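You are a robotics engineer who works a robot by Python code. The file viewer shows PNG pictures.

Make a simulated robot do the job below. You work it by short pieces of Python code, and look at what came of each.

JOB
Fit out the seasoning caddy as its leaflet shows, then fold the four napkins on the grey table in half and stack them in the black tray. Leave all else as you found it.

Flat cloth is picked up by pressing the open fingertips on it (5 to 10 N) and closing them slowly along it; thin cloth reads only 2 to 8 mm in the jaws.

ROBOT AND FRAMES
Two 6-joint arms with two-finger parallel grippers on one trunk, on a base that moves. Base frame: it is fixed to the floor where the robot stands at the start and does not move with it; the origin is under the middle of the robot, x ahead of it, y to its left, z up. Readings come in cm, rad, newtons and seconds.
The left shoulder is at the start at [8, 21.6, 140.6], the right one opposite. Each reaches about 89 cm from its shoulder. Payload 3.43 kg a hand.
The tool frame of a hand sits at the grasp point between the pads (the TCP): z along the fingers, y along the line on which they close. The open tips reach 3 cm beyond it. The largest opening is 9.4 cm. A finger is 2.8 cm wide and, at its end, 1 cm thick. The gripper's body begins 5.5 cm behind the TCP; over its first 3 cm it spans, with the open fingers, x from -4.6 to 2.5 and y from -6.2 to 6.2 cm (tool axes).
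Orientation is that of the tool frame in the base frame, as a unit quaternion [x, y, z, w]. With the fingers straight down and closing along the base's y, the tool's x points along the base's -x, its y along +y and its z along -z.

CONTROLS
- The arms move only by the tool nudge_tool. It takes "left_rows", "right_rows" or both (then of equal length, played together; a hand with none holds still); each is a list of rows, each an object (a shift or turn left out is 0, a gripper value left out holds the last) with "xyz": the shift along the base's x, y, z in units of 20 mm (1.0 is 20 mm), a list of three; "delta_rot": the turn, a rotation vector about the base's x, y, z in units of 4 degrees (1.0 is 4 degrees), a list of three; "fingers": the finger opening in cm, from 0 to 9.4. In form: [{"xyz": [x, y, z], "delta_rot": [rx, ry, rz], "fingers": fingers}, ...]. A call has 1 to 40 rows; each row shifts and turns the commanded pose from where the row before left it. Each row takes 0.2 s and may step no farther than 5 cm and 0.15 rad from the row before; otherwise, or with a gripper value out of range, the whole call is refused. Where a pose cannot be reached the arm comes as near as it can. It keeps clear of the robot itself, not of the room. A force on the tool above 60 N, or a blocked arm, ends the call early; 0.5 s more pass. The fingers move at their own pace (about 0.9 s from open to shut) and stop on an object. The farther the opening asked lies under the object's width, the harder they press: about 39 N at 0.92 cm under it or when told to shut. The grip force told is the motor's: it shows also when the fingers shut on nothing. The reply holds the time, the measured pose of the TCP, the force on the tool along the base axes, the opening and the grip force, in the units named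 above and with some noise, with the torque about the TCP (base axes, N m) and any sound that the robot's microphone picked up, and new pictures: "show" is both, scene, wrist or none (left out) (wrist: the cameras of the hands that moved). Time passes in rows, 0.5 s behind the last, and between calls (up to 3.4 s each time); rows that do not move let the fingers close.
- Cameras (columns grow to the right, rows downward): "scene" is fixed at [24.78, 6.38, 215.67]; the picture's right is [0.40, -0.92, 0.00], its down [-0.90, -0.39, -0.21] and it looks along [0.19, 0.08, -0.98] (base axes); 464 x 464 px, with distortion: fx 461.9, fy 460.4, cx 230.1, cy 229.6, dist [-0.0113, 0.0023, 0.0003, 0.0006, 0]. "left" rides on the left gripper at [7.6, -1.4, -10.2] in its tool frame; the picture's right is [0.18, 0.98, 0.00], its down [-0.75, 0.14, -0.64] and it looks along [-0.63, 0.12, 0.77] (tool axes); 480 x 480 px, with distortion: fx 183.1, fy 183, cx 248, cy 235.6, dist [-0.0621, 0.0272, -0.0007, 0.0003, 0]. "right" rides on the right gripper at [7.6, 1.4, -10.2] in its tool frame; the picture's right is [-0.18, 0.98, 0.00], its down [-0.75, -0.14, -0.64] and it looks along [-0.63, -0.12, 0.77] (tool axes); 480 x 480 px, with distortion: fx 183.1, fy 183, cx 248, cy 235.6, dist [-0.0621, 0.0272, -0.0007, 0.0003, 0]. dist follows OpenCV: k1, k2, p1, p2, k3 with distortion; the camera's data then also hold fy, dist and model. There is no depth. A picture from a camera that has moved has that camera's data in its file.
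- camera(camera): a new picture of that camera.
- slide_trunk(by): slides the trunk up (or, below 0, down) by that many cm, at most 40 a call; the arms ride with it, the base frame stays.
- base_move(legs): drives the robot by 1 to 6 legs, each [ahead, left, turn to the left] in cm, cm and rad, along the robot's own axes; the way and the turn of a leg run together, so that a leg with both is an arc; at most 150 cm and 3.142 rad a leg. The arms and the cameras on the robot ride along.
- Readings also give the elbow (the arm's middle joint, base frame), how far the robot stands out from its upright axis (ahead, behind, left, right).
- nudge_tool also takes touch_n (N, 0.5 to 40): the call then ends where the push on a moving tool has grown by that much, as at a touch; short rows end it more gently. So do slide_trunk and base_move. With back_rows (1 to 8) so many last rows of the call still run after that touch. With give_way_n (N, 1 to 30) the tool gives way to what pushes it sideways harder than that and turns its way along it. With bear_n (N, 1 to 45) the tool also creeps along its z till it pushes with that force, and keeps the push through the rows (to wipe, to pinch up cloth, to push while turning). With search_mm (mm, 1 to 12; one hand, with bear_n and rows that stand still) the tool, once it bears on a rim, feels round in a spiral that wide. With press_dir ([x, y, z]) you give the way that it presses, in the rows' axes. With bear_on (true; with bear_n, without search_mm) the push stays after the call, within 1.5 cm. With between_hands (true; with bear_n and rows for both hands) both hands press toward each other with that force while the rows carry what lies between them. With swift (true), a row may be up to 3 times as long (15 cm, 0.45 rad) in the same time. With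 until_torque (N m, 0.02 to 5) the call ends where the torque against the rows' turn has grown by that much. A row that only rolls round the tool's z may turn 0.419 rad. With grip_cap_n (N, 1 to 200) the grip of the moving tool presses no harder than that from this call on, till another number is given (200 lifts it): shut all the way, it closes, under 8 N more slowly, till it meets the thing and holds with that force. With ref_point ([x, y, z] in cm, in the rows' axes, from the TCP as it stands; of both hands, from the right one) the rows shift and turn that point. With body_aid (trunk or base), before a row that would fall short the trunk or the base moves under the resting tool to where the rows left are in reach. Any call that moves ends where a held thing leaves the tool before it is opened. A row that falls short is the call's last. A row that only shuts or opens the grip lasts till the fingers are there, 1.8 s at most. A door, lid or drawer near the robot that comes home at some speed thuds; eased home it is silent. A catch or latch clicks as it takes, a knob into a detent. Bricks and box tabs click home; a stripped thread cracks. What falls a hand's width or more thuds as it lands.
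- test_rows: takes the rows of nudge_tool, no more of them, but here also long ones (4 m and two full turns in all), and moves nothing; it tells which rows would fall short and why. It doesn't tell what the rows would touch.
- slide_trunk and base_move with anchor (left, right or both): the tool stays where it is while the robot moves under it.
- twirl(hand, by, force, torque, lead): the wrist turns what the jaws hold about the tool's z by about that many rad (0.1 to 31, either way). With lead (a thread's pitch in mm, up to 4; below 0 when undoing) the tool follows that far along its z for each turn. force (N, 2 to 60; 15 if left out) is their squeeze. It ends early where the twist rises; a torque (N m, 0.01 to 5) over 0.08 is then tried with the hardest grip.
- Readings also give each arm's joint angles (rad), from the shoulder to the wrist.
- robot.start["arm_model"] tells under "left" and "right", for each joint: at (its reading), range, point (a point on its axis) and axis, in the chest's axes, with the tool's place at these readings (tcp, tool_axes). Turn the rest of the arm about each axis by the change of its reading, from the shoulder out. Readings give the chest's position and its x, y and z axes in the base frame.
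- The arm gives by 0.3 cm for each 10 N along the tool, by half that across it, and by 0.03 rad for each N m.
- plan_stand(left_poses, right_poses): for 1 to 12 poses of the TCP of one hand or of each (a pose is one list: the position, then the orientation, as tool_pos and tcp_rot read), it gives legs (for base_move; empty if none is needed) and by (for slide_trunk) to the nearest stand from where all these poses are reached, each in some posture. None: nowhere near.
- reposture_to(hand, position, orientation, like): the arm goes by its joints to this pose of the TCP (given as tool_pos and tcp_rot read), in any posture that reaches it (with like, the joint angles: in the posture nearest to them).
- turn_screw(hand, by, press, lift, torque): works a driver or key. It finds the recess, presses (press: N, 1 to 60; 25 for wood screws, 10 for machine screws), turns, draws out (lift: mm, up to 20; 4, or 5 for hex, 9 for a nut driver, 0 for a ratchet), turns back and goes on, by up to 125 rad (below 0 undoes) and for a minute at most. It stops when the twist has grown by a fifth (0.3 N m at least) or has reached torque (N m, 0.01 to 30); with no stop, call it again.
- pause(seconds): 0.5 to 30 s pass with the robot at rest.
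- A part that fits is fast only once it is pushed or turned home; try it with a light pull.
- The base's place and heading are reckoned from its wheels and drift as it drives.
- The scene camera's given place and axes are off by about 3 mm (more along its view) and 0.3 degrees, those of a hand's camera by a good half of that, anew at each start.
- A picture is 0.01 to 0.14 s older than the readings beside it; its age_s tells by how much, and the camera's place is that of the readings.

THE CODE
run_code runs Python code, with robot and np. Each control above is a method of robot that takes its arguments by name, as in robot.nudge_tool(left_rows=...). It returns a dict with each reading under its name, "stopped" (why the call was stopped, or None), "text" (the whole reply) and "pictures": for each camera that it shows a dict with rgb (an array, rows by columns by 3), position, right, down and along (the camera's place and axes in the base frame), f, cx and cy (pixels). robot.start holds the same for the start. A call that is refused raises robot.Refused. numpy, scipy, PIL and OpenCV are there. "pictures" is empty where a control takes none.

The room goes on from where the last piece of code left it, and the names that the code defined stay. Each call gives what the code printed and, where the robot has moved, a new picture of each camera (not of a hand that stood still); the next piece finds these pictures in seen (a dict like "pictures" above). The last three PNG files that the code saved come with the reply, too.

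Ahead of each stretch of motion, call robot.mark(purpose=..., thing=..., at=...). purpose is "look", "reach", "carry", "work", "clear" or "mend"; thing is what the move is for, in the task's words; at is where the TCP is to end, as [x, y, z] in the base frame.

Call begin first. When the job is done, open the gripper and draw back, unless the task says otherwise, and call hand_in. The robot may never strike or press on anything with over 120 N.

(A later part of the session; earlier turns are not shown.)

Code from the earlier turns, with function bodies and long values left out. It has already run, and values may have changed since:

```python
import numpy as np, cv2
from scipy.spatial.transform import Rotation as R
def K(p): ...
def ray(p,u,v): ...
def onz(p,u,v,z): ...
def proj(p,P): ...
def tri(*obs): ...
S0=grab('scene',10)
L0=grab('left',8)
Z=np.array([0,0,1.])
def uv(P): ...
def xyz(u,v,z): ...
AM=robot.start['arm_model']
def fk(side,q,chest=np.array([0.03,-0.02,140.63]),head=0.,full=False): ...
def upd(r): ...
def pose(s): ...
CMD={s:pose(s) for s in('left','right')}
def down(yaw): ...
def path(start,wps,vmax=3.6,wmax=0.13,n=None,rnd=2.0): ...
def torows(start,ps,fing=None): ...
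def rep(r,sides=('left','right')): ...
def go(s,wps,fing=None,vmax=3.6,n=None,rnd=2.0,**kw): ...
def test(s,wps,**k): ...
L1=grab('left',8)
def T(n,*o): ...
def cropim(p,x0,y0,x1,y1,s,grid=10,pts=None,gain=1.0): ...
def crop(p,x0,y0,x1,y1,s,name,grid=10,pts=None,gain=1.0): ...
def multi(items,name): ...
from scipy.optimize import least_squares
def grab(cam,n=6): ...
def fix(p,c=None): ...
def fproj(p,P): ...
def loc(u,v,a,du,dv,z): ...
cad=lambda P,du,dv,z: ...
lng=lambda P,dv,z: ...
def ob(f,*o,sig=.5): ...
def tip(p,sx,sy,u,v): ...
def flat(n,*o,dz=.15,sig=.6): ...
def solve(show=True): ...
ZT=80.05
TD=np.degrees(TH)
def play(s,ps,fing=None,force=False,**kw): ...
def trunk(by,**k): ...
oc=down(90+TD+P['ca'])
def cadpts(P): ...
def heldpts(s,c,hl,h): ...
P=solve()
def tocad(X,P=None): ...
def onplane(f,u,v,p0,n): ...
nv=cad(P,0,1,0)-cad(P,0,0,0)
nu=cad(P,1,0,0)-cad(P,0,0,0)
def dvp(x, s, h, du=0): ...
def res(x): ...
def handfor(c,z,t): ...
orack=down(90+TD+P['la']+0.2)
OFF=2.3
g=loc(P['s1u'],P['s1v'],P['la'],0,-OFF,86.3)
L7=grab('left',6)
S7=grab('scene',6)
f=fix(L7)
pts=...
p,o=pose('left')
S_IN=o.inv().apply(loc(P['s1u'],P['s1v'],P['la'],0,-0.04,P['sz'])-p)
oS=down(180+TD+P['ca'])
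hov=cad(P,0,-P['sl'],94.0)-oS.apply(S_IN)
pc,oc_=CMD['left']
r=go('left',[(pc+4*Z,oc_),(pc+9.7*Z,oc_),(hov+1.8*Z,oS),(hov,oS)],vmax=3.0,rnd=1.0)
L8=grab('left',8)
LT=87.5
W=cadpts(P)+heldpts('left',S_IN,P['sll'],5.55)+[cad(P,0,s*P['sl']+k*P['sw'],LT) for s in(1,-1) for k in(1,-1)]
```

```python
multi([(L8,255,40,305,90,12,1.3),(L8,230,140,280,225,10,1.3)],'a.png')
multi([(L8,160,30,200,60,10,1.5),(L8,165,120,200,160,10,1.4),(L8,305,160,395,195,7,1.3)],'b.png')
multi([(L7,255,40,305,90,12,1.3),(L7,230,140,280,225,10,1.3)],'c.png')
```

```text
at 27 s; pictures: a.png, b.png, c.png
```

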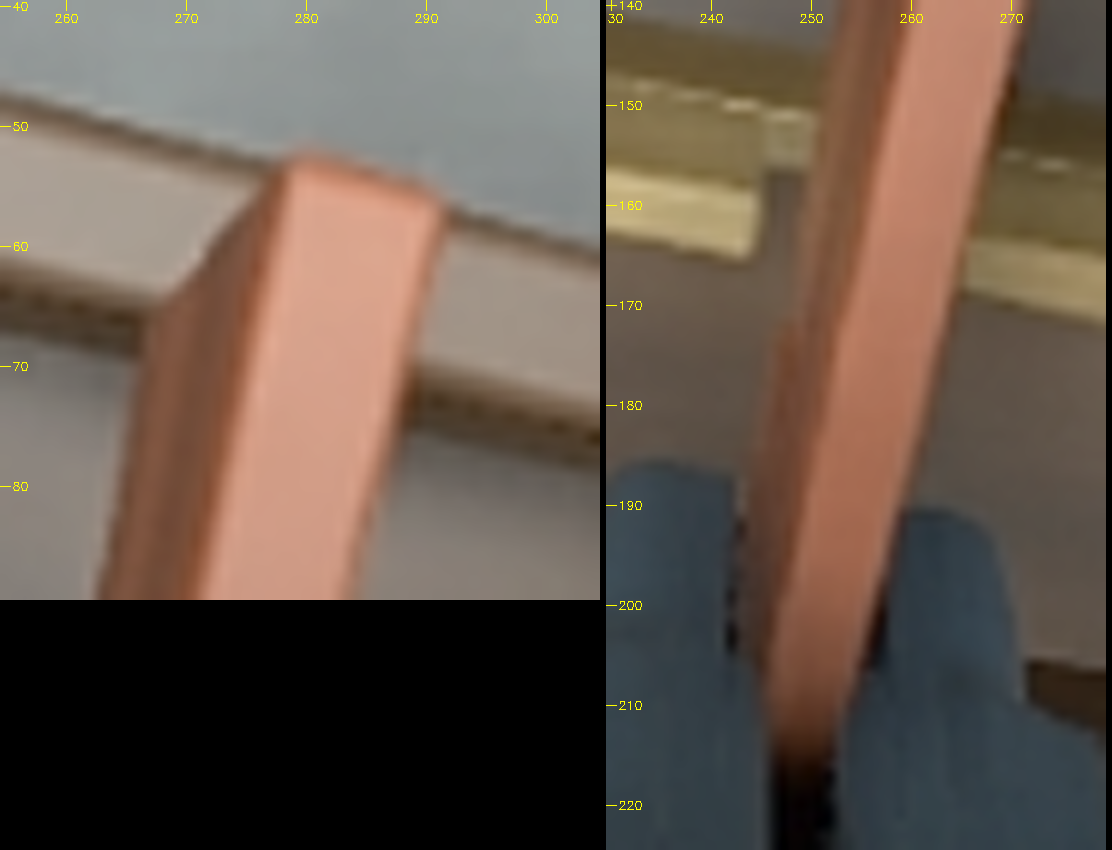

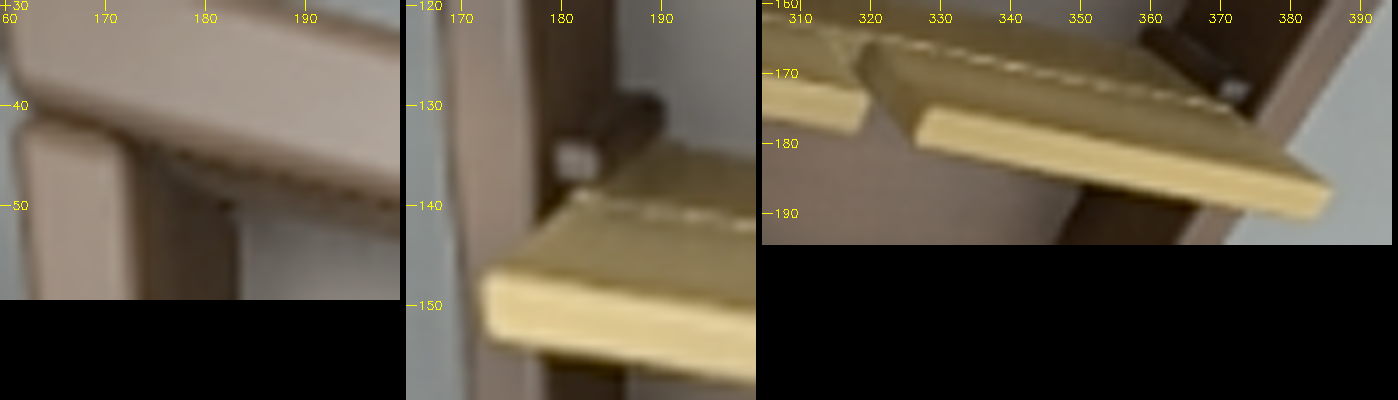

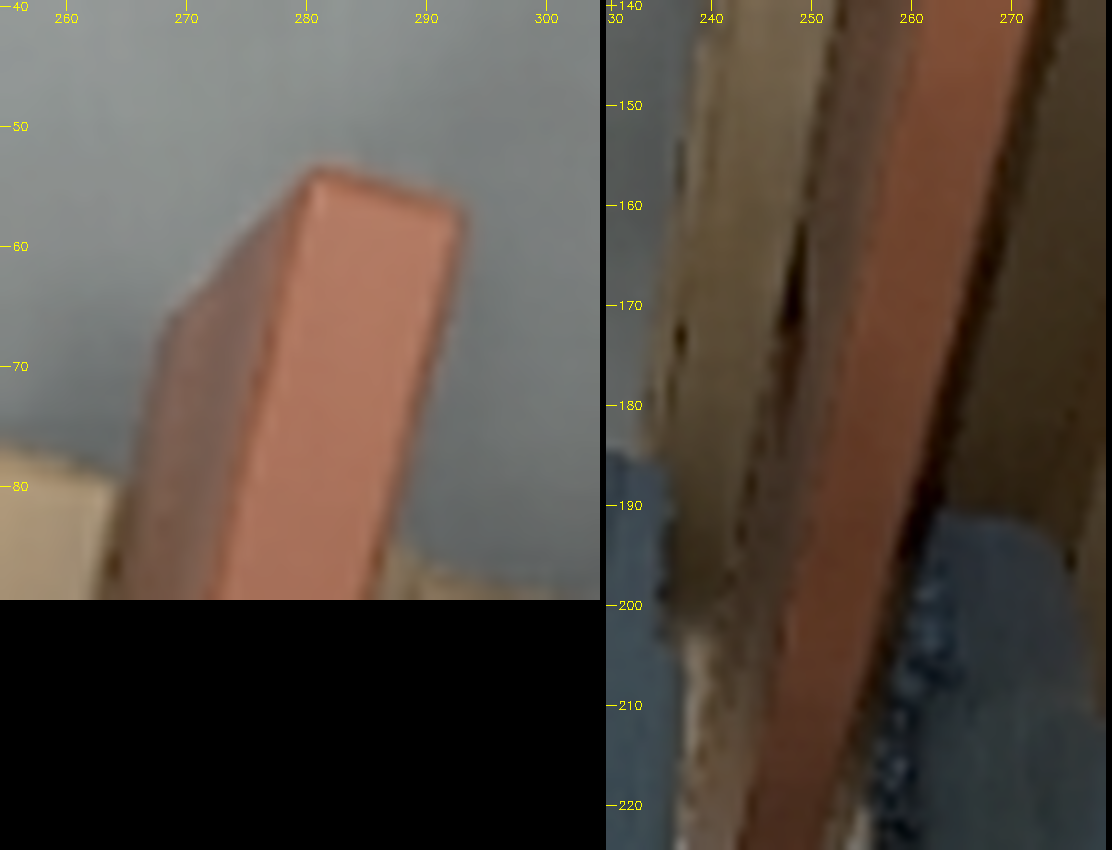

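```python
f=fix(L8);p,o=L8['tool'];zt_=p[2]-.13
print('tcp',tocad(p))
print('caddy NR top/floor',tocad(onz(f,172.8,43,P['ctop'])),tocad(onz(f,183.2,50,P['cfl'])),'FR',tocad(onz(f,181.5,203.3,P['ctop'])),'FL',tocad(onz(f,342,227.3,P['ctop'])))
print('near wall at divider',tocad(onz(f,262,65,P['ctop'])),tocad(onz(f,262,68.3,P['cfl'])),tocad(onz(f,292,75.3,P['cfl'])))
for LT in (87.4,87.6):
  print(LT,'long top',[tocad(onz(f,*q,LT)).tolist() for q in [(172,146.5),(172.5,153),(244.8,158.5),(244,165.3),(320,173),(318.3,178.8),(327.8,175),(326,180.3),(386,186.5),(383.5,191.3)]])
print('slot bottom',tocad(onz(f,245.3,150.3,84.75)),tocad(onz(f,245,156,84.75)))
print('short top',[tocad(onz(f,*q,zt_)).tolist() for q in [(278.3,51.8),(292,55.6),(258,147),(269.3,147),(245.7,205),(255,205)]])
print('short bottom',[tocad(onz(f,*q,zt_-5.5)).tolist() for q in [(267.5,64.7),(262.5,89),(252.5,140),(246.6,172),(244,189)]])
```

```text
tcp [ 2.15 -3.52 94.02]
caddy NR top/floor [ -6.85 -10.53  84.97] [ -6.81 -10.56  82.07] FR [  6.92 -10.54  84.97] FL [ 6.95 10.48 84.97]
near wall at divider [-6.87 -3.76 84.97] [-6.88 -3.56 82.07] [-6.91 -0.71 82.07]
87.4 long top [[-0.24, -10.37, 87.4], [0.31, -10.36, 87.4], [-0.27, -3.99, 87.4], [0.34, -3.96, 87.4], [-0.25, 3.22, 87.4], [0.33, 3.29, 87.4], [-0.19, 4.04, 87.4], [0.33, 4.1, 87.4], [-0.2, 10.45, 87.4], [0.32, 10.53, 87.4]]
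87.6 long top [[-0.3, -10.3, 87.6], [0.24, -10.3, 87.6], [-0.34, -4.01, 87.6], [0.27, -3.98, 87.6], [-0.3, 3.12, 87.6], [0.26, 3.2, 87.6], [-0.26, 3.94, 87.6], [0.26, 4.0, 87.6], [-0.27, 10.26, 87.6], [0.24, 10.35, 87.6]]
slot bottom [-0.27 -3.96 84.75] [ 0.29 -3.91 84.75]
short top [[-6.69, -3.64, 93.89], [-6.68, -3.05, 93.89], [-2.96, -3.68, 93.89], [-3.07, -3.1, 93.89], [0.64, -3.73, 93.89], [0.54, -3.13, 93.89]]
short bottom [[-6.69, -3.58, 88.39], [-5.41, -3.62, 88.39], [-2.11, -3.67, 88.39], [0.55, -3.69, 88.39], [2.19, -3.65, 88.39]]
at 27 s; pictures: none, as the robot has not moved
```

```python
pc,oc_=CMD['left']
Rz=R.from_euler('z',0.6,degrees=True);cen=cad(P,0.08,-3.4,94)
p1=cen+Rz.apply(pc-cen)-0.07*nu-0.17*nv;o1=Rz*oc_
robot.mark(purpose='carry',thing='short divider',at=(p1-6.4*Z).tolist())
ps=path(CMD['left'],[(p1-.3*Z,o1)],n=2)+path((p1-.3*Z,o1),[(p1-6.9*Z,o1)],vmax=.48)
r=play('left',ps,touch_n=7)
print(tocad(pose('left')[0]))
L9=grab('left',6)
crop(L9,100,0,400,280,4,'a.png',20,gain=1.3)
```

```text
t 31.3 stopped: stopped in row 19 (left hand): the force on the tool changed by as much as was asked; the commanded pose now lies on the row's line, as far along as the tool got
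left uv [ 40.25 -30.47  87.6 ] err [0.09 0.05 0.37] rot err [ 0.13 -0.22  0.08] F [1.6, -1.2, 1.3] T [0.07, 0.27, 0.16] w 0.92 39.2 q [-0.878, 0.698, 0.0, 0.85, -0.003, -1.55, 1.019]
[ 2.13 -3.7  87.6 ]
at 31 s; pictures: scene, left, a.png
```

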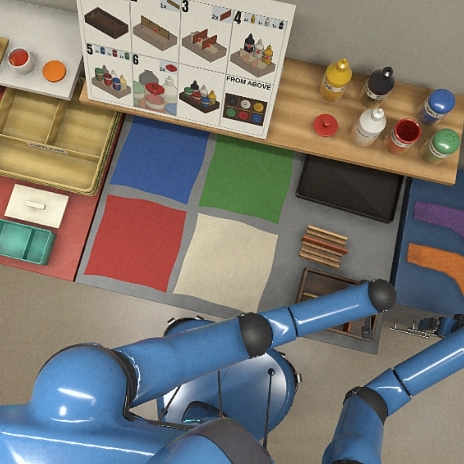

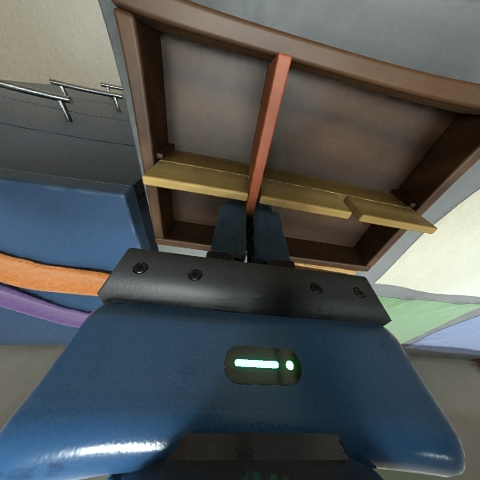

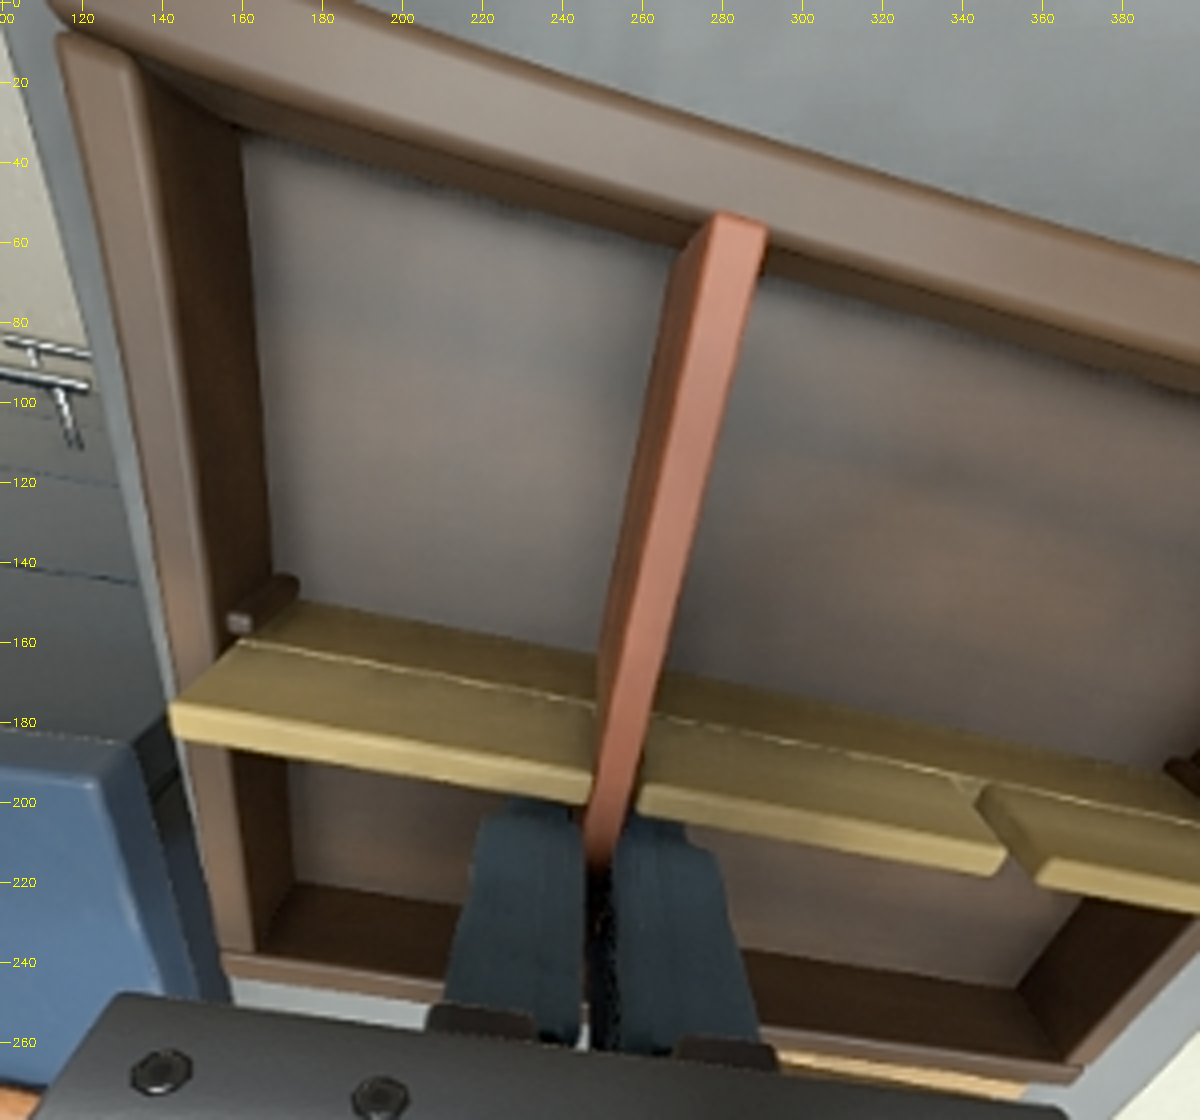

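```python
robot.mark(purpose='clear',thing='short divider',at=(CMD['left'][0]+5*Z).tolist())
r=upd(robot.nudge_tool(left_rows=[{'fingers':2.0}]))
g=loc(P['s2u'],P['s2v'],P['la'],0,-OFF-.1,86.3)
pc,oc_=CMD['left']
robot.mark(purpose='reach',thing='second short divider',at=g.tolist())
r=go('left',[(pc+3*Z,oc_),(pc+6*Z,oc_),(g+7*Z,orack),(g+3.5*Z,orack),(g,orack)],vmax=2.8,rnd=1.0)
L10=grab('left',4)
print(fproj(fix(L10),loc(P['s2u'],P['s2v'],P['la'],0,P['sll'],P['sz'])))
crop(L10,200,30,330,260,4,'a.png',20,gain=1.3)
```

```text
t 36.7 stopped: None
left uv [ 53.77 -22.29  86.3 ] err [-0.11  0.02  0.  ] rot err [ 0.32  0.01 -0.15] F [-2.0, -1.2, 0.6] T [0.2, -0.25, 0.08] w 2.04 0.1 q [-0.609, 0.81, 0.0, 0.6, -0.005, -1.414, -0.878]
[289.02531465  46.00485936]
at 37 s; pictures: scene, left, a.png
```

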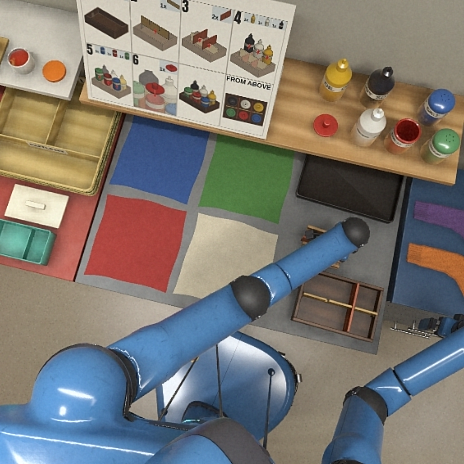

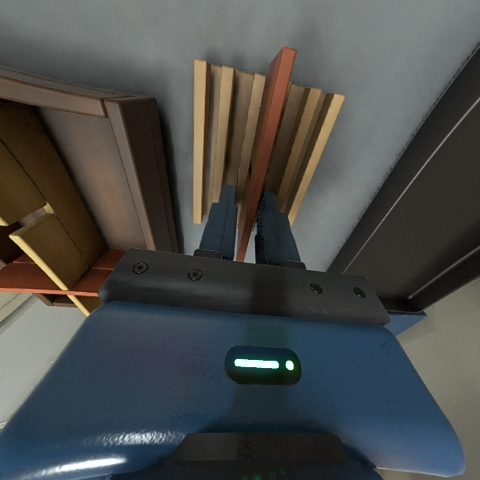

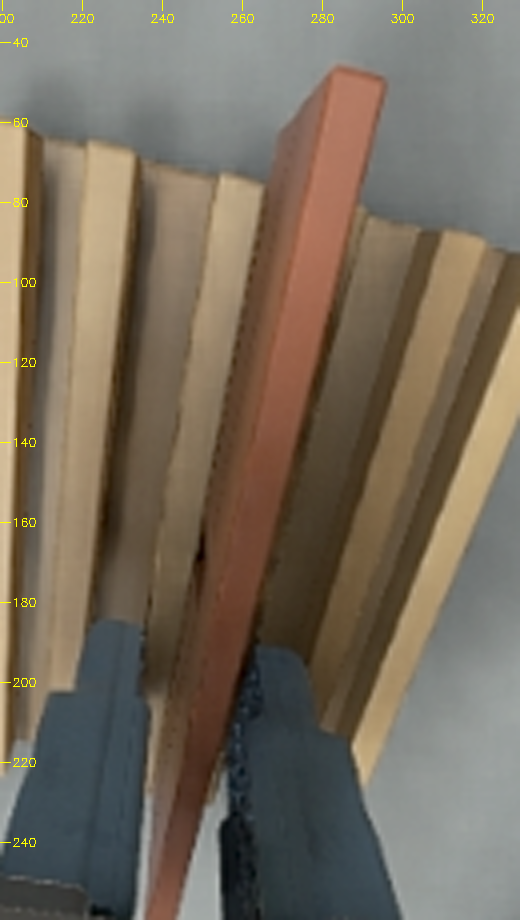

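```python
r=upd(robot.nudge_tool(left_rows=[{'fingers':0.0}]));rep(r,('left',))
p,o=pose('left')
S_IN=o.inv().apply(loc(P['s2u'],P['s2v'],P['la'],0,-0.1,P['sz'])-p);print(S_IN.round(2));S_IN[1]=0
oS=down(180+TD+P['ca']+0.3)
hov=cad(P,-0.03,P['sl']+.05-.12,94.0)-oS.apply(S_IN)
pc,oc_=CMD['left']
robot.mark(purpose='carry',thing='second short divider',at=(hov-6.5*Z).tolist())
r=go('left',[(pc+4*Z,oc_),(pc+9.7*Z,oc_),(hov+1.8*Z,oS),(hov,oS)],vmax=3.0,rnd=1.0)
L11=grab('left',8)
multi([(L11,255,35,305,85,12,1.3),(L11,230,135,280,220,10,1.3)],'a.png')
crop(L11,70,0,370,280,4,'b.png',20,gain=1.3,pts=[fproj(fix(L11),x) for x in cadpts(P)])
```

```text
t 37.4 stopped: None
left uv [ 53.81 -22.33  86.29] err [-0.07 -0.02 -0.01] rot err [ 0.25 -0.07 -0.15] F [0.2, -0.9, -0.2] T [0.03, 0.15, 0.08] w 0.95 39.1 q [-0.609, 0.813, 0.0, 0.595, -0.005, -1.41, -0.878]
[2.32 0.07 0.23]
t 41.6 stopped: None
left uv [ 40.78 -23.19  94.25] err [0.02 0.05 0.02] rot err [ 0.21  0.36 -0.2 ] F [-0.7, 0.8, -1.1] T [-0.11, 0.01, -0.01] w 0.92 39.1 q [-0.798, 0.504, 0.0, 1.398, 0.002, -1.908, 0.93]
at 42 s; pictures: scene, left, a.png, b.png
```

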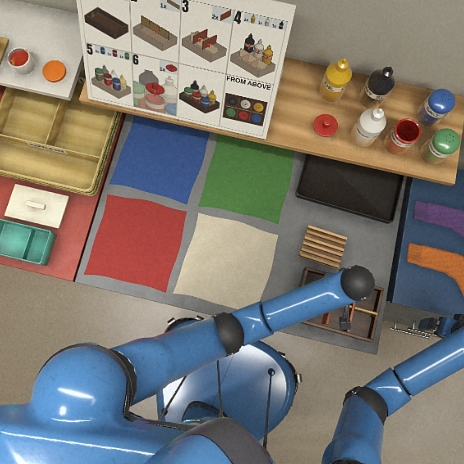

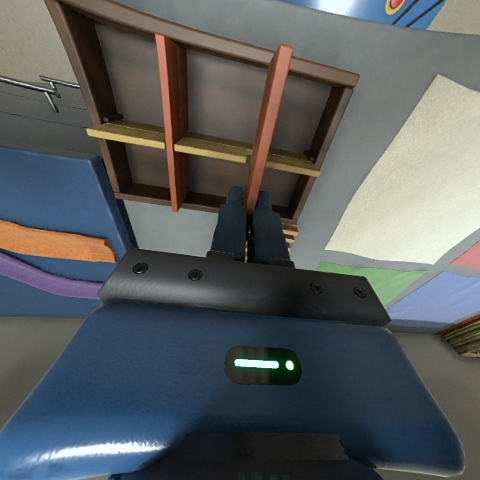

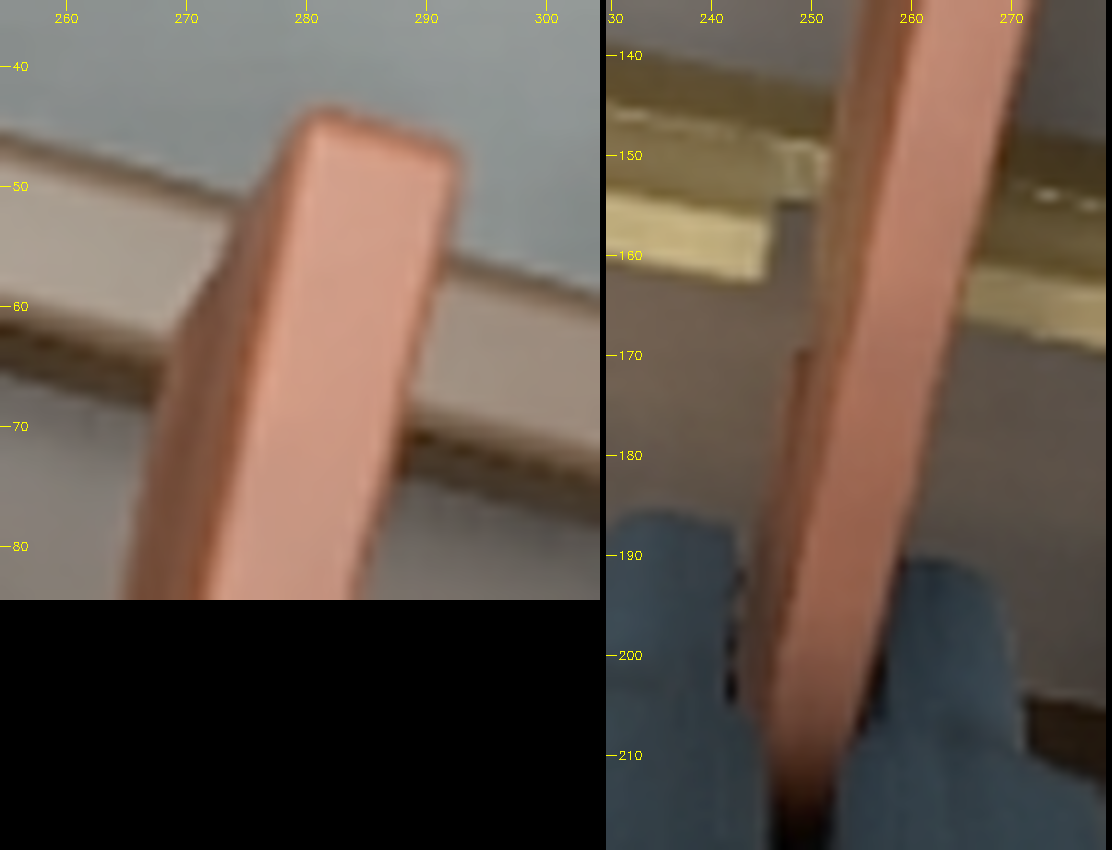

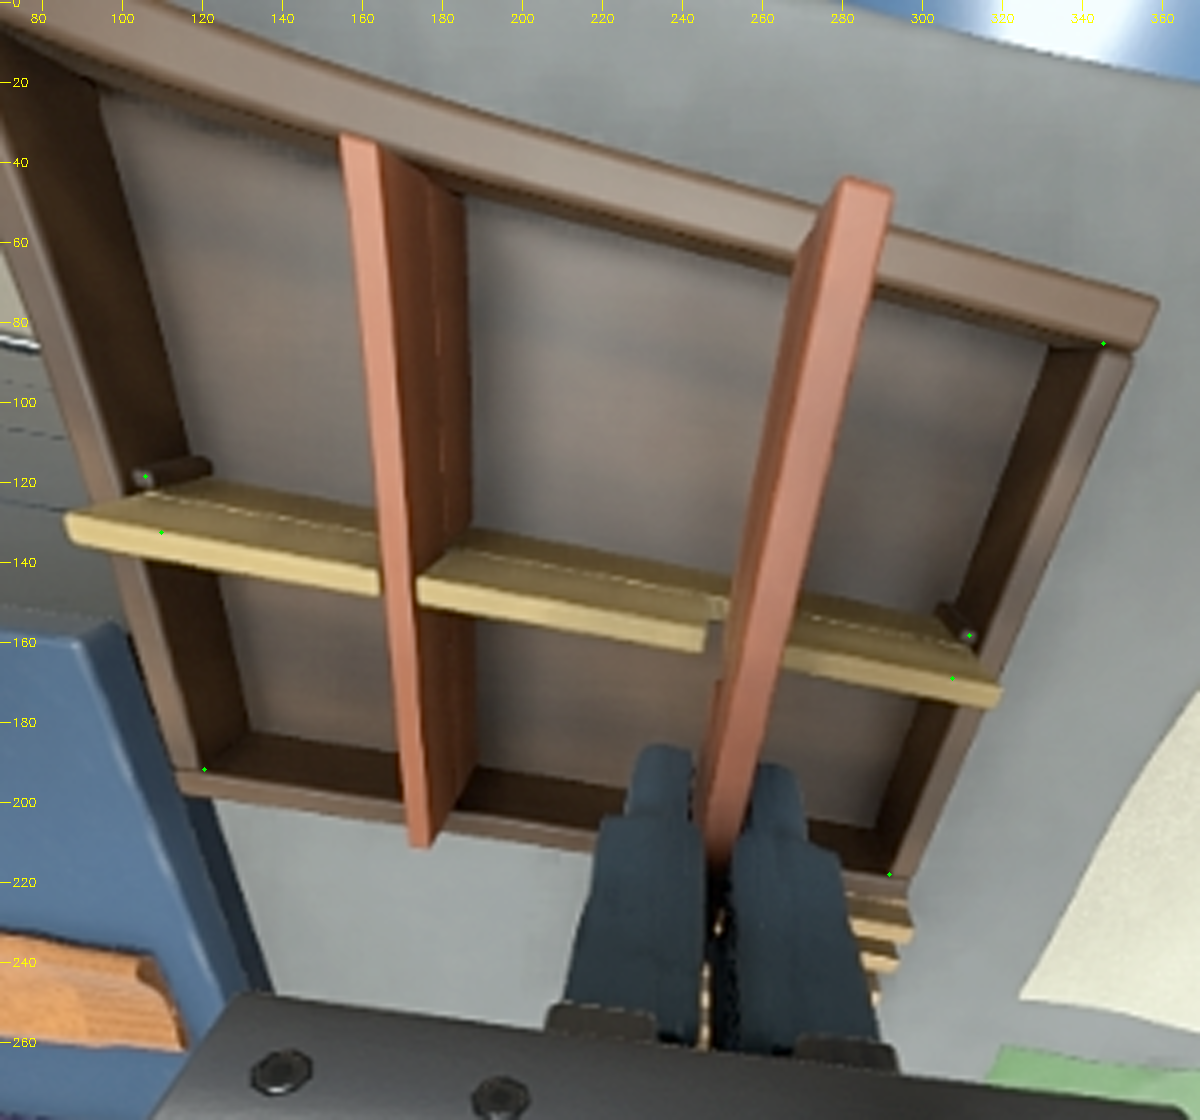

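```python
f=fix(L11);p,o=L11['tool'];zt_=p[2]-.23
print('tcp',tocad(p))
print('near wall',tocad(onz(f,262,63,P['ctop'])),tocad(onz(f,262,66.8,P['cfl'])),tocad(onz(f,292,73.7,P['cfl'])))
print('slot',[tocad(onz(f,*q,87.45)).tolist() for q in [(246,156.3),(245.3,162.7)]],tocad(onz(f,246.7,148.3,84.75)),tocad(onz(f,246.3,154.3,84.75)))
print('short top',[tocad(onz(f,*q,zt_)).tolist() for q in [(279.7,42.7),(293.8,46.7),(258.3,147),(269.7,147),(245.7,205),(255,205)]])
print('short bottom',[tocad(onz(f,*q,zt_-5.5)).tolist() for q in [(269.3,61.5),(264.7,84),(254,135),(248,169.7),(245,187)]])
print('first short',[tocad(onz(f,*q,87.45)).tolist() for q in [(154,32.7),(164,35),(172,211),(177.5,211.5)]])
```

```text
tcp [ 2.31  3.6  94.25]
near wall [-6.89  3.3  84.97] [-6.9   3.51 82.07] [-6.95  6.38 82.07]
slot [[-0.29, 3.2, 87.45], [0.27, 3.24, 87.45]] [-0.31  3.27 84.75] [ 0.28  3.34 84.75]
short top [[-6.8, 3.42, 94.02], [-6.8, 4.02, 94.02], [-2.77, 3.44, 94.02], [-2.89, 4.03, 94.02], [0.87, 3.4, 94.02], [0.76, 3.99, 94.02]]
short bottom [[-6.74, 3.58, 88.52], [-5.58, 3.55, 88.52], [-2.32, 3.48, 88.52], [0.49, 3.53, 88.52], [2.15, 3.55, 88.52]]
first short [[-6.71, -3.92, 87.45], [-6.74, -3.31, 87.45], [6.82, -3.77, 87.45], [6.78, -3.17, 87.45]]
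at 42 s; pictures: none, as the robot has not moved
```

```python
pc,o1=CMD['left']
p1=pc-0.01*nu-0.13*nv
robot.mark(purpose='carry',thing='second short divider',at=(p1-6.5*Z).tolist())
ps=path(CMD['left'],[(p1-.3*Z,o1)],n=2)+path((p1-.3*Z,o1),[(p1-7.0*Z,o1)],vmax=.48)
r=play('left',ps,touch_n=7)
print(tocad(pose('left')[0]))
L12=grab('left',4)
crop(L12,70,0,400,280,3,'a.png',20,gain=1.3)
```

```text
t 45.9 stopped: stopped in row 19 (left hand): the force on the tool changed by as much as was asked; the commanded pose now lies on the row's line, as far along as the tool got
left uv [ 40.75 -23.35  87.69] err [0.01 0.02 0.46] rot err [-0.24  0.21 -0.31] F [1.4, -1.8, 1.4] T [0.02, 0.21, 0.1] w 0.92 38.5 q [-0.798, 0.48, 0.0, 1.232, 0.005, -1.71, 0.93]
[ 2.29  3.44 87.69]
at 46 s; pictures: scene, left, a.png
```

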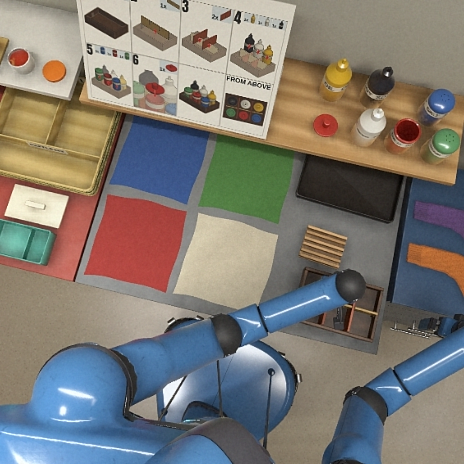

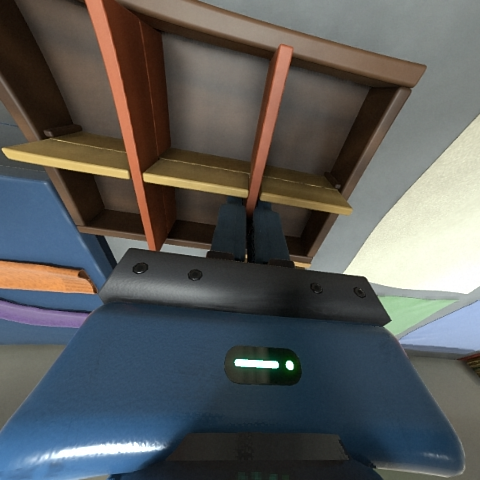

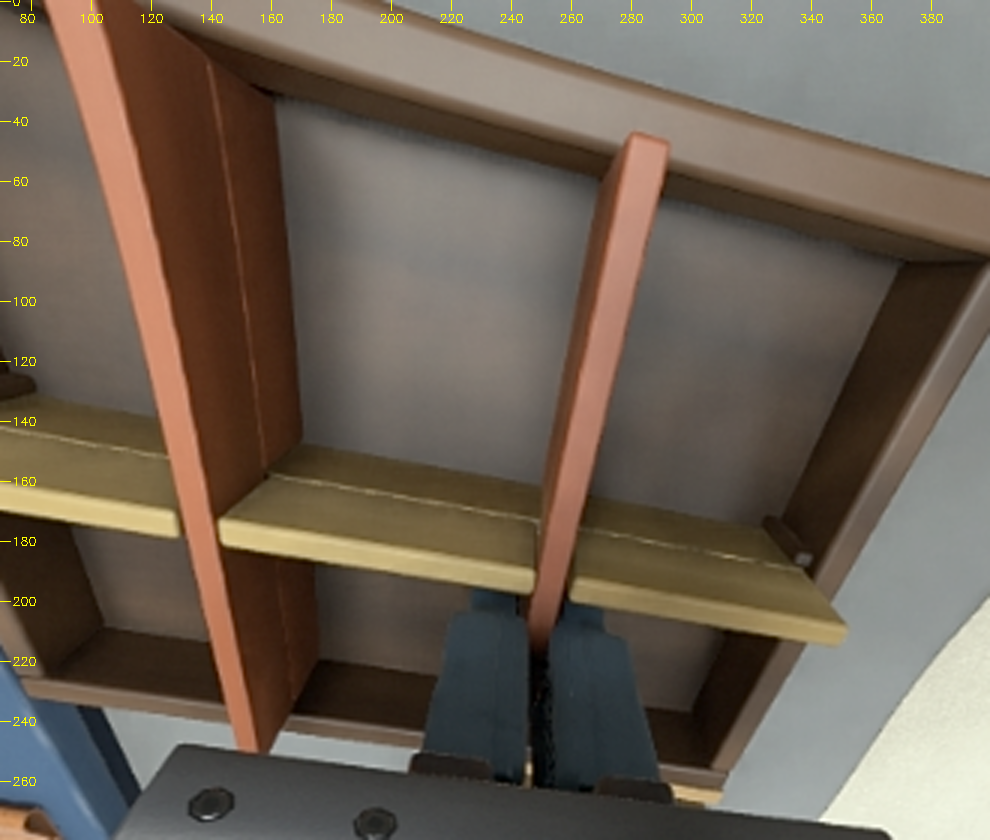

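```python
print('wall',[uv(onz(fix(L0),*q,ZT)).tolist() for q in [(400,286.3),(450,286.3)]],uv(onz(fix(L11),410,316.5,ZT)))
fs=fix(S0)
for zs in (114,116,118,120):
  print(zs,'front',uv(onz(fs,454,183,zs)),uv(onz(fs,300,148.5,zs)),'back',uv(onz(fs,463,95,zs)),uv(onz(fs,292,58.3,zs)))
multi([(L0,60,455,130,480,8,1.5),(L11,360,290,480,480,4,1.4)],'a.png')
S12=grab('scene',16)
crop(S12,305,50,465,175,9,'b.png',gain=1.25)
multi([(L1,330,20,480,300,4,1.8),(L0,170,215,280,270,6,1.8)],'c.png')
```

```text
wall [[88.63, 32.45, 80.05], [88.7, 47.35, 80.05]] [78.24 30.87 80.05]
114 front [ 68.57 -41.38 114.  ] [ 68.72  -5.19 114.  ] back [ 91.15 -40.65 114.  ] [ 91.26   1.31 114.  ]
116 front [ 67.73 -40.53 116.  ] [ 67.87  -5.06 116.  ] back [ 89.85 -39.82 116.  ] [ 89.97   1.32 116.  ]
118 front [ 66.88 -39.68 118.  ] [ 67.02  -4.92 118.  ] back [ 88.56 -38.98 118.  ] [ 88.67   1.33 118.  ]
120 front [ 66.03 -38.83 120.  ] [ 66.17  -4.78 120.  ] back [ 87.27 -38.14 120.  ] [ 87.37   1.34 120.  ]
at 46 s; pictures: a.png, b.png, c.png
```

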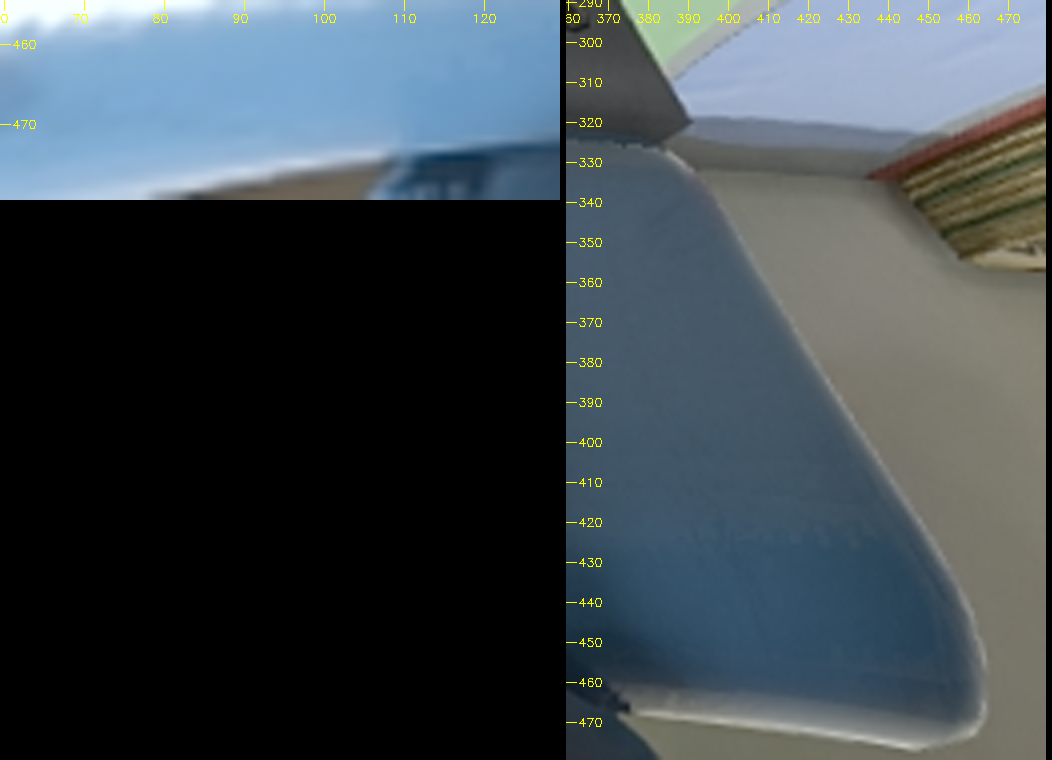

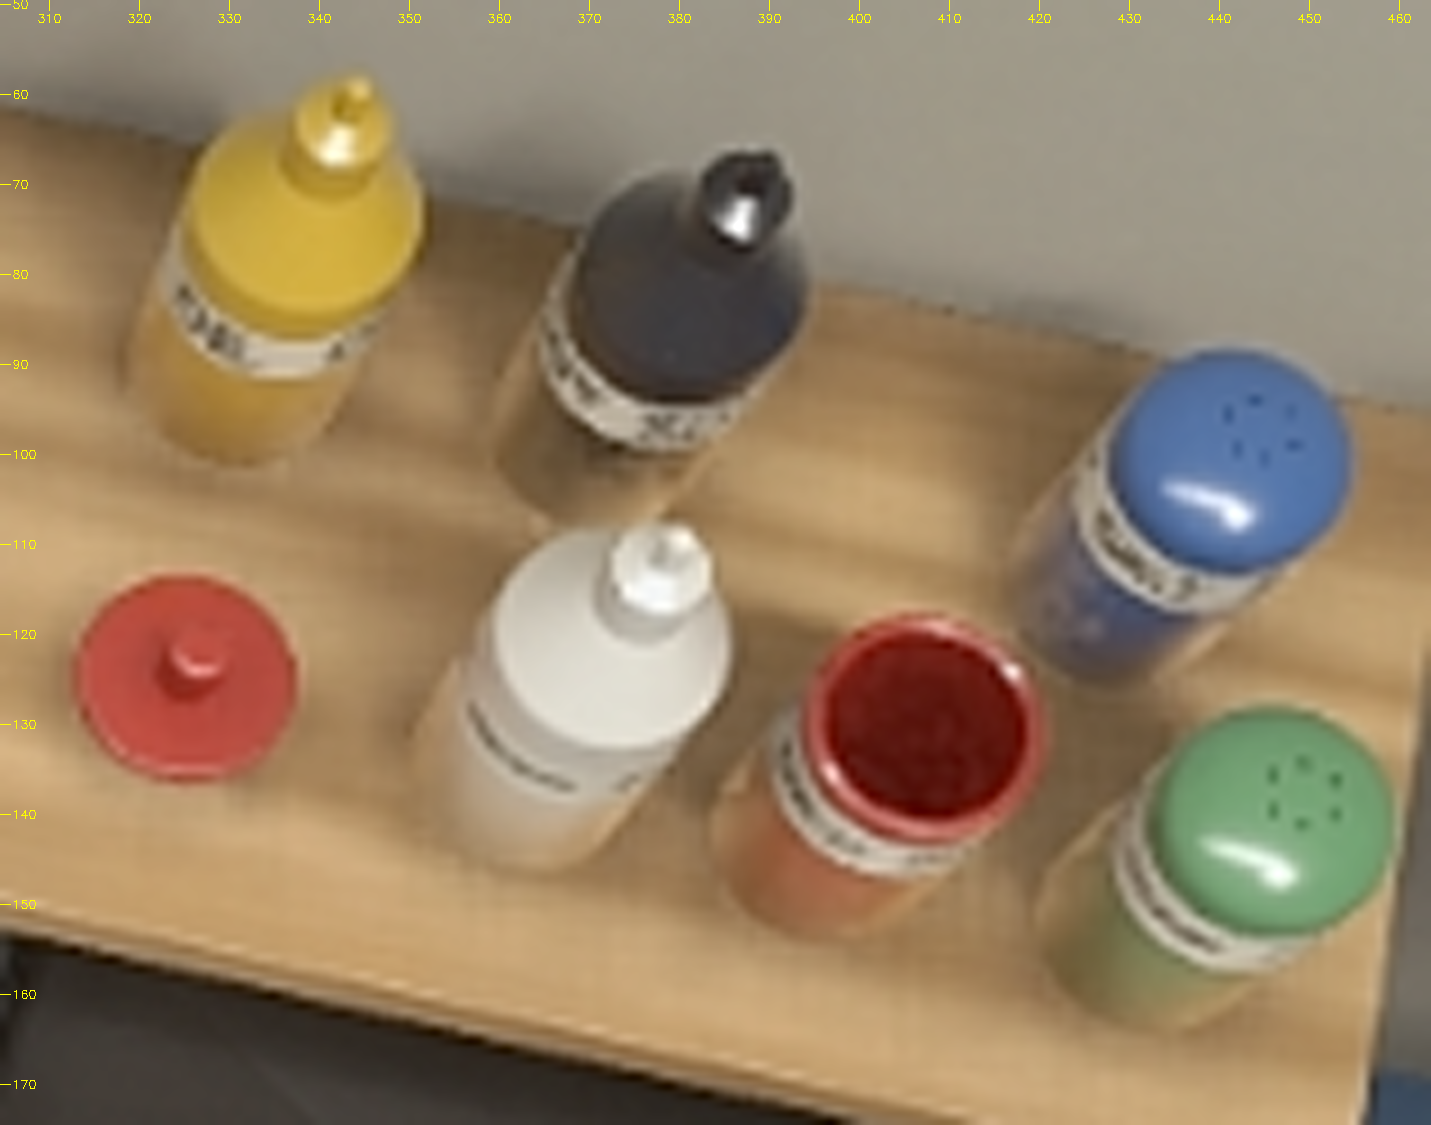

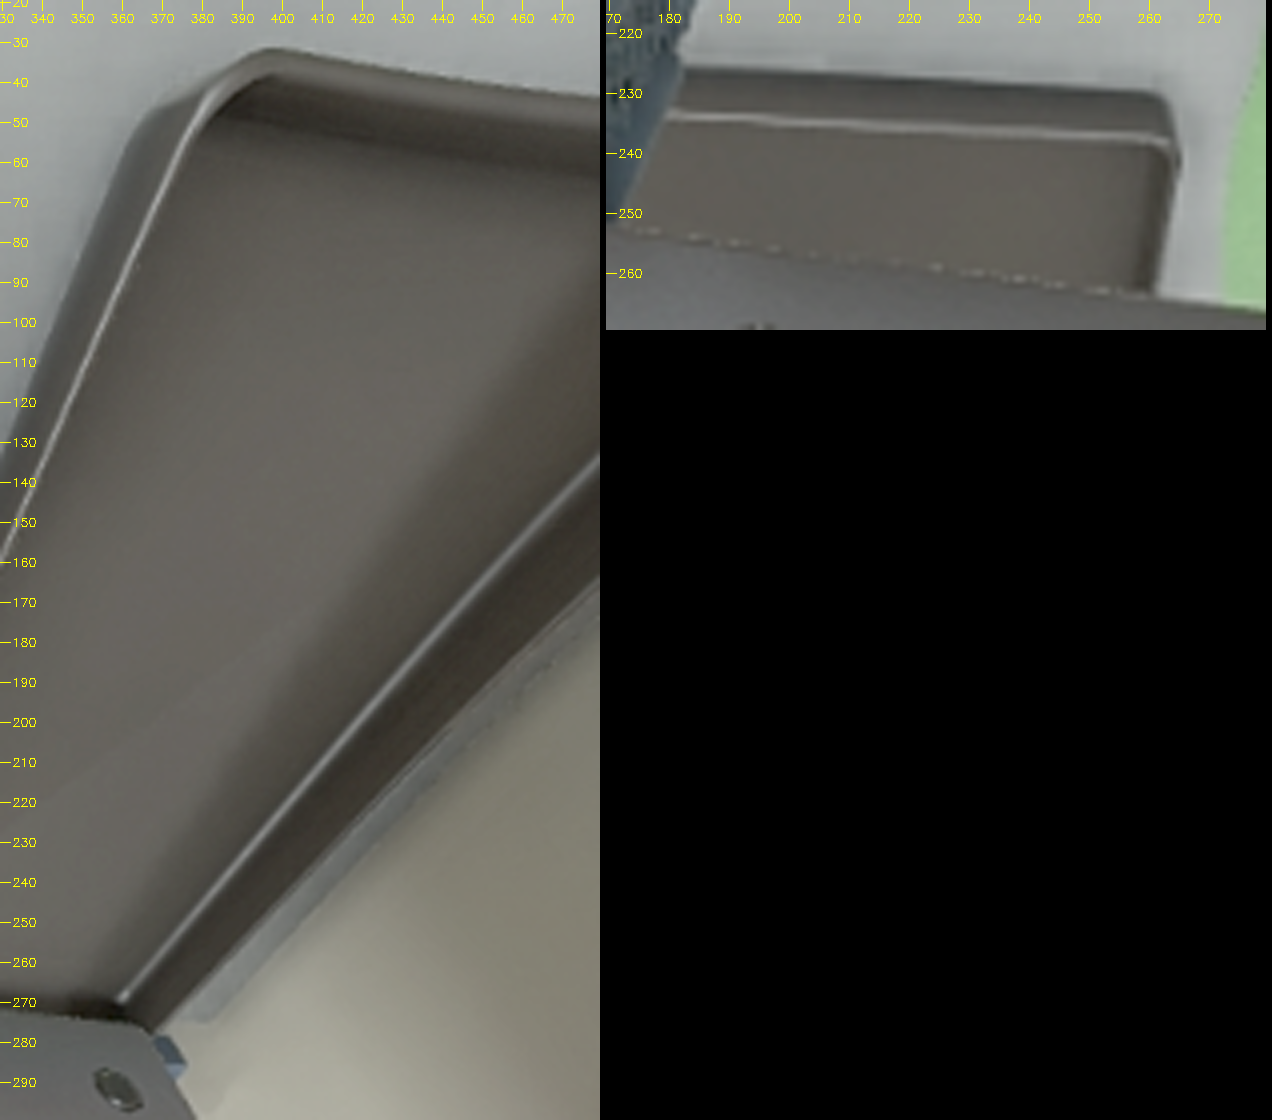

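```python
fs=fix(S12);ZS=117
def hgt(f,B,q):
    o,d=ray(f,*q);t=((B-o)[:2]@d[:2])/(d[:2]@d[:2]);X=o+t*d;return round(X[2]-B[2],1),round(float(np.linalg.norm((X-B)[:2])),2)
for n,b,tops in [('wht',(362.5,135),[(372.5,120.5),(378,113),(380.3,109.5)]),('yel',(330.5,90),[(338.7,73),(342.7,63.5),(344.5,59)]),('blk',(371,98),[(381.5,82),(387.3,71.5),(389.5,68)]),('red',(395.5,142),[(407.3,130.2)]),('grn',(432,153),[(446.3,140.5),(449.3,137.7)]),('blu',(428,114.5),[(441.3,100.5),(444.7,97.3)]),('lid',(325,125.3),[(326.7,121.5)])]:
    B=onz(fs,*b,ZS);print(n,uv(B),[hgt(fs,B,q) for q in tops])
print('red dia',np.linalg.norm(onz(fs,394,130.2,ZS+8)-onz(fs,420.6,130.2,ZS+8)),'lid',np.linalg.norm(onz(fs,312.7,125,ZS+1)-onz(fs,337.7,125,ZS+1)),'cap',np.linalg.norm(onz(fs,372.2,113,ZS+13)-onz(fs,383.7,113,ZS+13)),'bottle',np.linalg.norm(onz(fs,359.3,120.5,ZS+9)-onz(fs,385.7,120.5,ZS+9)))
def tilt(al,yaw=0):
    "fingers lean al degrees from straight down toward table direction yaw; camera on the near side"
    return R.from_euler('z',TD+yaw,degrees=True)*R.from_euler('y',-al,degrees=True)*down(180)
print(tilt(50).as_matrix().round(2))
def ik(side,pos,rot,chest,head=0.,q0=None):
    m=AM[side];idx=[0,1,3,4,5,6];lo=np.array([m['range'][i][0] for i in idx]);hi=np.array([m['range'][i][1] for i in idx]);lo[2]=.2
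    q0=np.array(q0 if q0 is not None else [0,.5,0,1.3,0,-1.3,0])[idx].clip(lo+1e-3,hi-1e-3)
    def full(x): q=np.zeros(7);q[idx]=x;return q
    def res(x):
        p,O=fk(side,full(x),np.array(chest,float),head);return np.r_[p-pos,20*(R.from_matrix(O)*rot.inv()).as_rotvec()]
    r=least_squares(res,q0,bounds=(lo,hi));return full(r.x),float(np.linalg.norm(r.fun))
for zc in (137.9,143):
  for n,(u,v,z),al,yw in [('wht',(73.5,-18,130),50,0),('yel',(83,-9,130),50,8),('blk',(83,-18.5,130),50,0),('blkup',(83,-18.5,134),50,0),('blu',(82,-32,125),50,-5),('red',(73.5,-26,125),35,0),('lid',(74.5,-9,120.5),35,8),('cW',(41,-27,95),50,0),('cWup',(41,-27,104),50,0),('cB',(41,-20,95),50,0),('cY',(41,-34,95),50,0),('cr',(33.7,-26.5,90.5),35,0),('cb',(33.2,-33.6,90.5),50,0),('cbup',(33.2,-33.6,99),50,0)]:
    q,e=ik('right',xyz(u,v,z),tilt(al,yw),[0,0,zc]);print(zc,n,q.round(2),round(e,2))
```

```text
wht [ 73.93 -18.23 117.  ] [(np.float64(7.6), 0.03), (np.float64(11.2), 0.0), (np.float64(12.7), 0.02)]
yel [ 83.32  -9.06 117.  ] [(np.float64(7.5), 0.17), (np.float64(11.2), 0.14), (np.float64(12.9), 0.11)]
blk [ 83.48 -18.6  117.  ] [(np.float64(7.3), 0.09), (np.float64(11.4), 0.05), (np.float64(12.8), 0.05)]
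red [ 73.97 -25.83 117.  ] [(np.float64(6.8), 0.17)]
grn [ 73.24 -34.32 117.  ] [(np.float64(7.1), 0.06), (np.float64(8.5), 0.1)]
blu [ 82.42 -32.11 117.  ] [(np.float64(6.8), 0.01), (np.float64(8.3), 0.07)]
lid [ 74.31  -9.45 117.  ] [(np.float64(2.0), 0.03)]
red dia 5.611518253494458 lid 5.673050201048932 cap 2.3074641924634185 bottle 5.523060836186445
[[-0.63 -0.18  0.75]
 [-0.11  0.98  0.14]
 [-0.77  0.   -0.64]]
137.9 wht [-0.26  0.96  0.    1.53 -0.07 -1.62  0.05] 0.0
137.9 yel [-0.36  1.24  0.    0.88 -0.03 -1.25  0.03] 0.0
137.9 blk [-0.24  1.2   0.    0.97 -0.05 -1.3   0.06] 0.0
137.9 blkup [-0.24  1.28  0.    0.93 -0.05 -1.34  0.05] 0.0
137.9 blu [-0.05  1.09  0.    1.03  0.03 -1.25 -0.04] 0.0
137.9 red [-0.12  1.01  0.    1.34  0.03 -1.75 -0.04] 0.0
137.9 lid [-0.38  0.99  0.    1.22 -0.04 -1.6   0.05] 0.0
137.9 cW [ 0.03 -0.37  0.    2.23  0.18 -1.   -0.23] 0.0
137.9 cWup [ 0.03 -0.28  0.    2.46  0.16 -1.32 -0.17] 0.0
137.9 cB [-0.3  -0.38  0.    2.23 -0.11 -0.99  0.14] 0.0
137.9 cY [ 0.31 -0.3   0.    2.18  0.42 -1.1  -0.53] 0.0
137.9 cr [ 0.04 -0.48  0.    2.27  0.13 -1.19 -0.22] 0.0
137.9 cb [ 0.51 -0.51  0.    2.17  0.61 -1.01 -0.84] 0.0
137.9 cbup [ 0.51 -0.48  0.    2.42  0.54 -1.25 -0.67] 0.0
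143 wht [-0.26  0.86  0.    1.54 -0.07 -1.53  0.06] 0.0
143 yel [-0.36  1.15  0.    0.9  -0.03 -1.18  0.04] 0.0
143 blk [-0.24  1.11  0.    0.99 -0.05 -1.23  0.06] 0.0
143 blkup [-0.24  1.18  0.    0.98 -0.05 -1.29  0.06] 0.0
143 blu [-0.05  1.02  0.    1.02  0.03 -1.17 -0.04] 0.0
143 red [-0.12  0.92  0.    1.35  0.03 -1.66 -0.04] 0.0
143 lid [-0.38  0.92  0.    1.2  -0.04 -1.51  0.05] 0.0
143 cW [ 0.03 -0.39  0.    2.08  0.21 -0.84 -0.27] 0.0
143 cWup [ 0.03 -0.35  0.    2.33  0.17 -1.13 -0.21] 0.0
143 cB [-0.3  -0.4   0.    2.08 -0.13 -0.82  0.17] 0.0
143 cY [ 0.31 -0.32  0.    2.03  0.46 -0.95 -0.61] 0.0
143 cr [ 0.04 -0.48  0.    2.11  0.14 -1.03 -0.25] 0.0
143 cb [ 0.51 -0.5   0.    2.    0.68 -0.88 -0.95] 0.0
143 cbup [ 0.51 -0.51  0.    2.28  0.58 -1.1  -0.77] 0.0
at 46 s; pictures: none, as the robot has not moved
```

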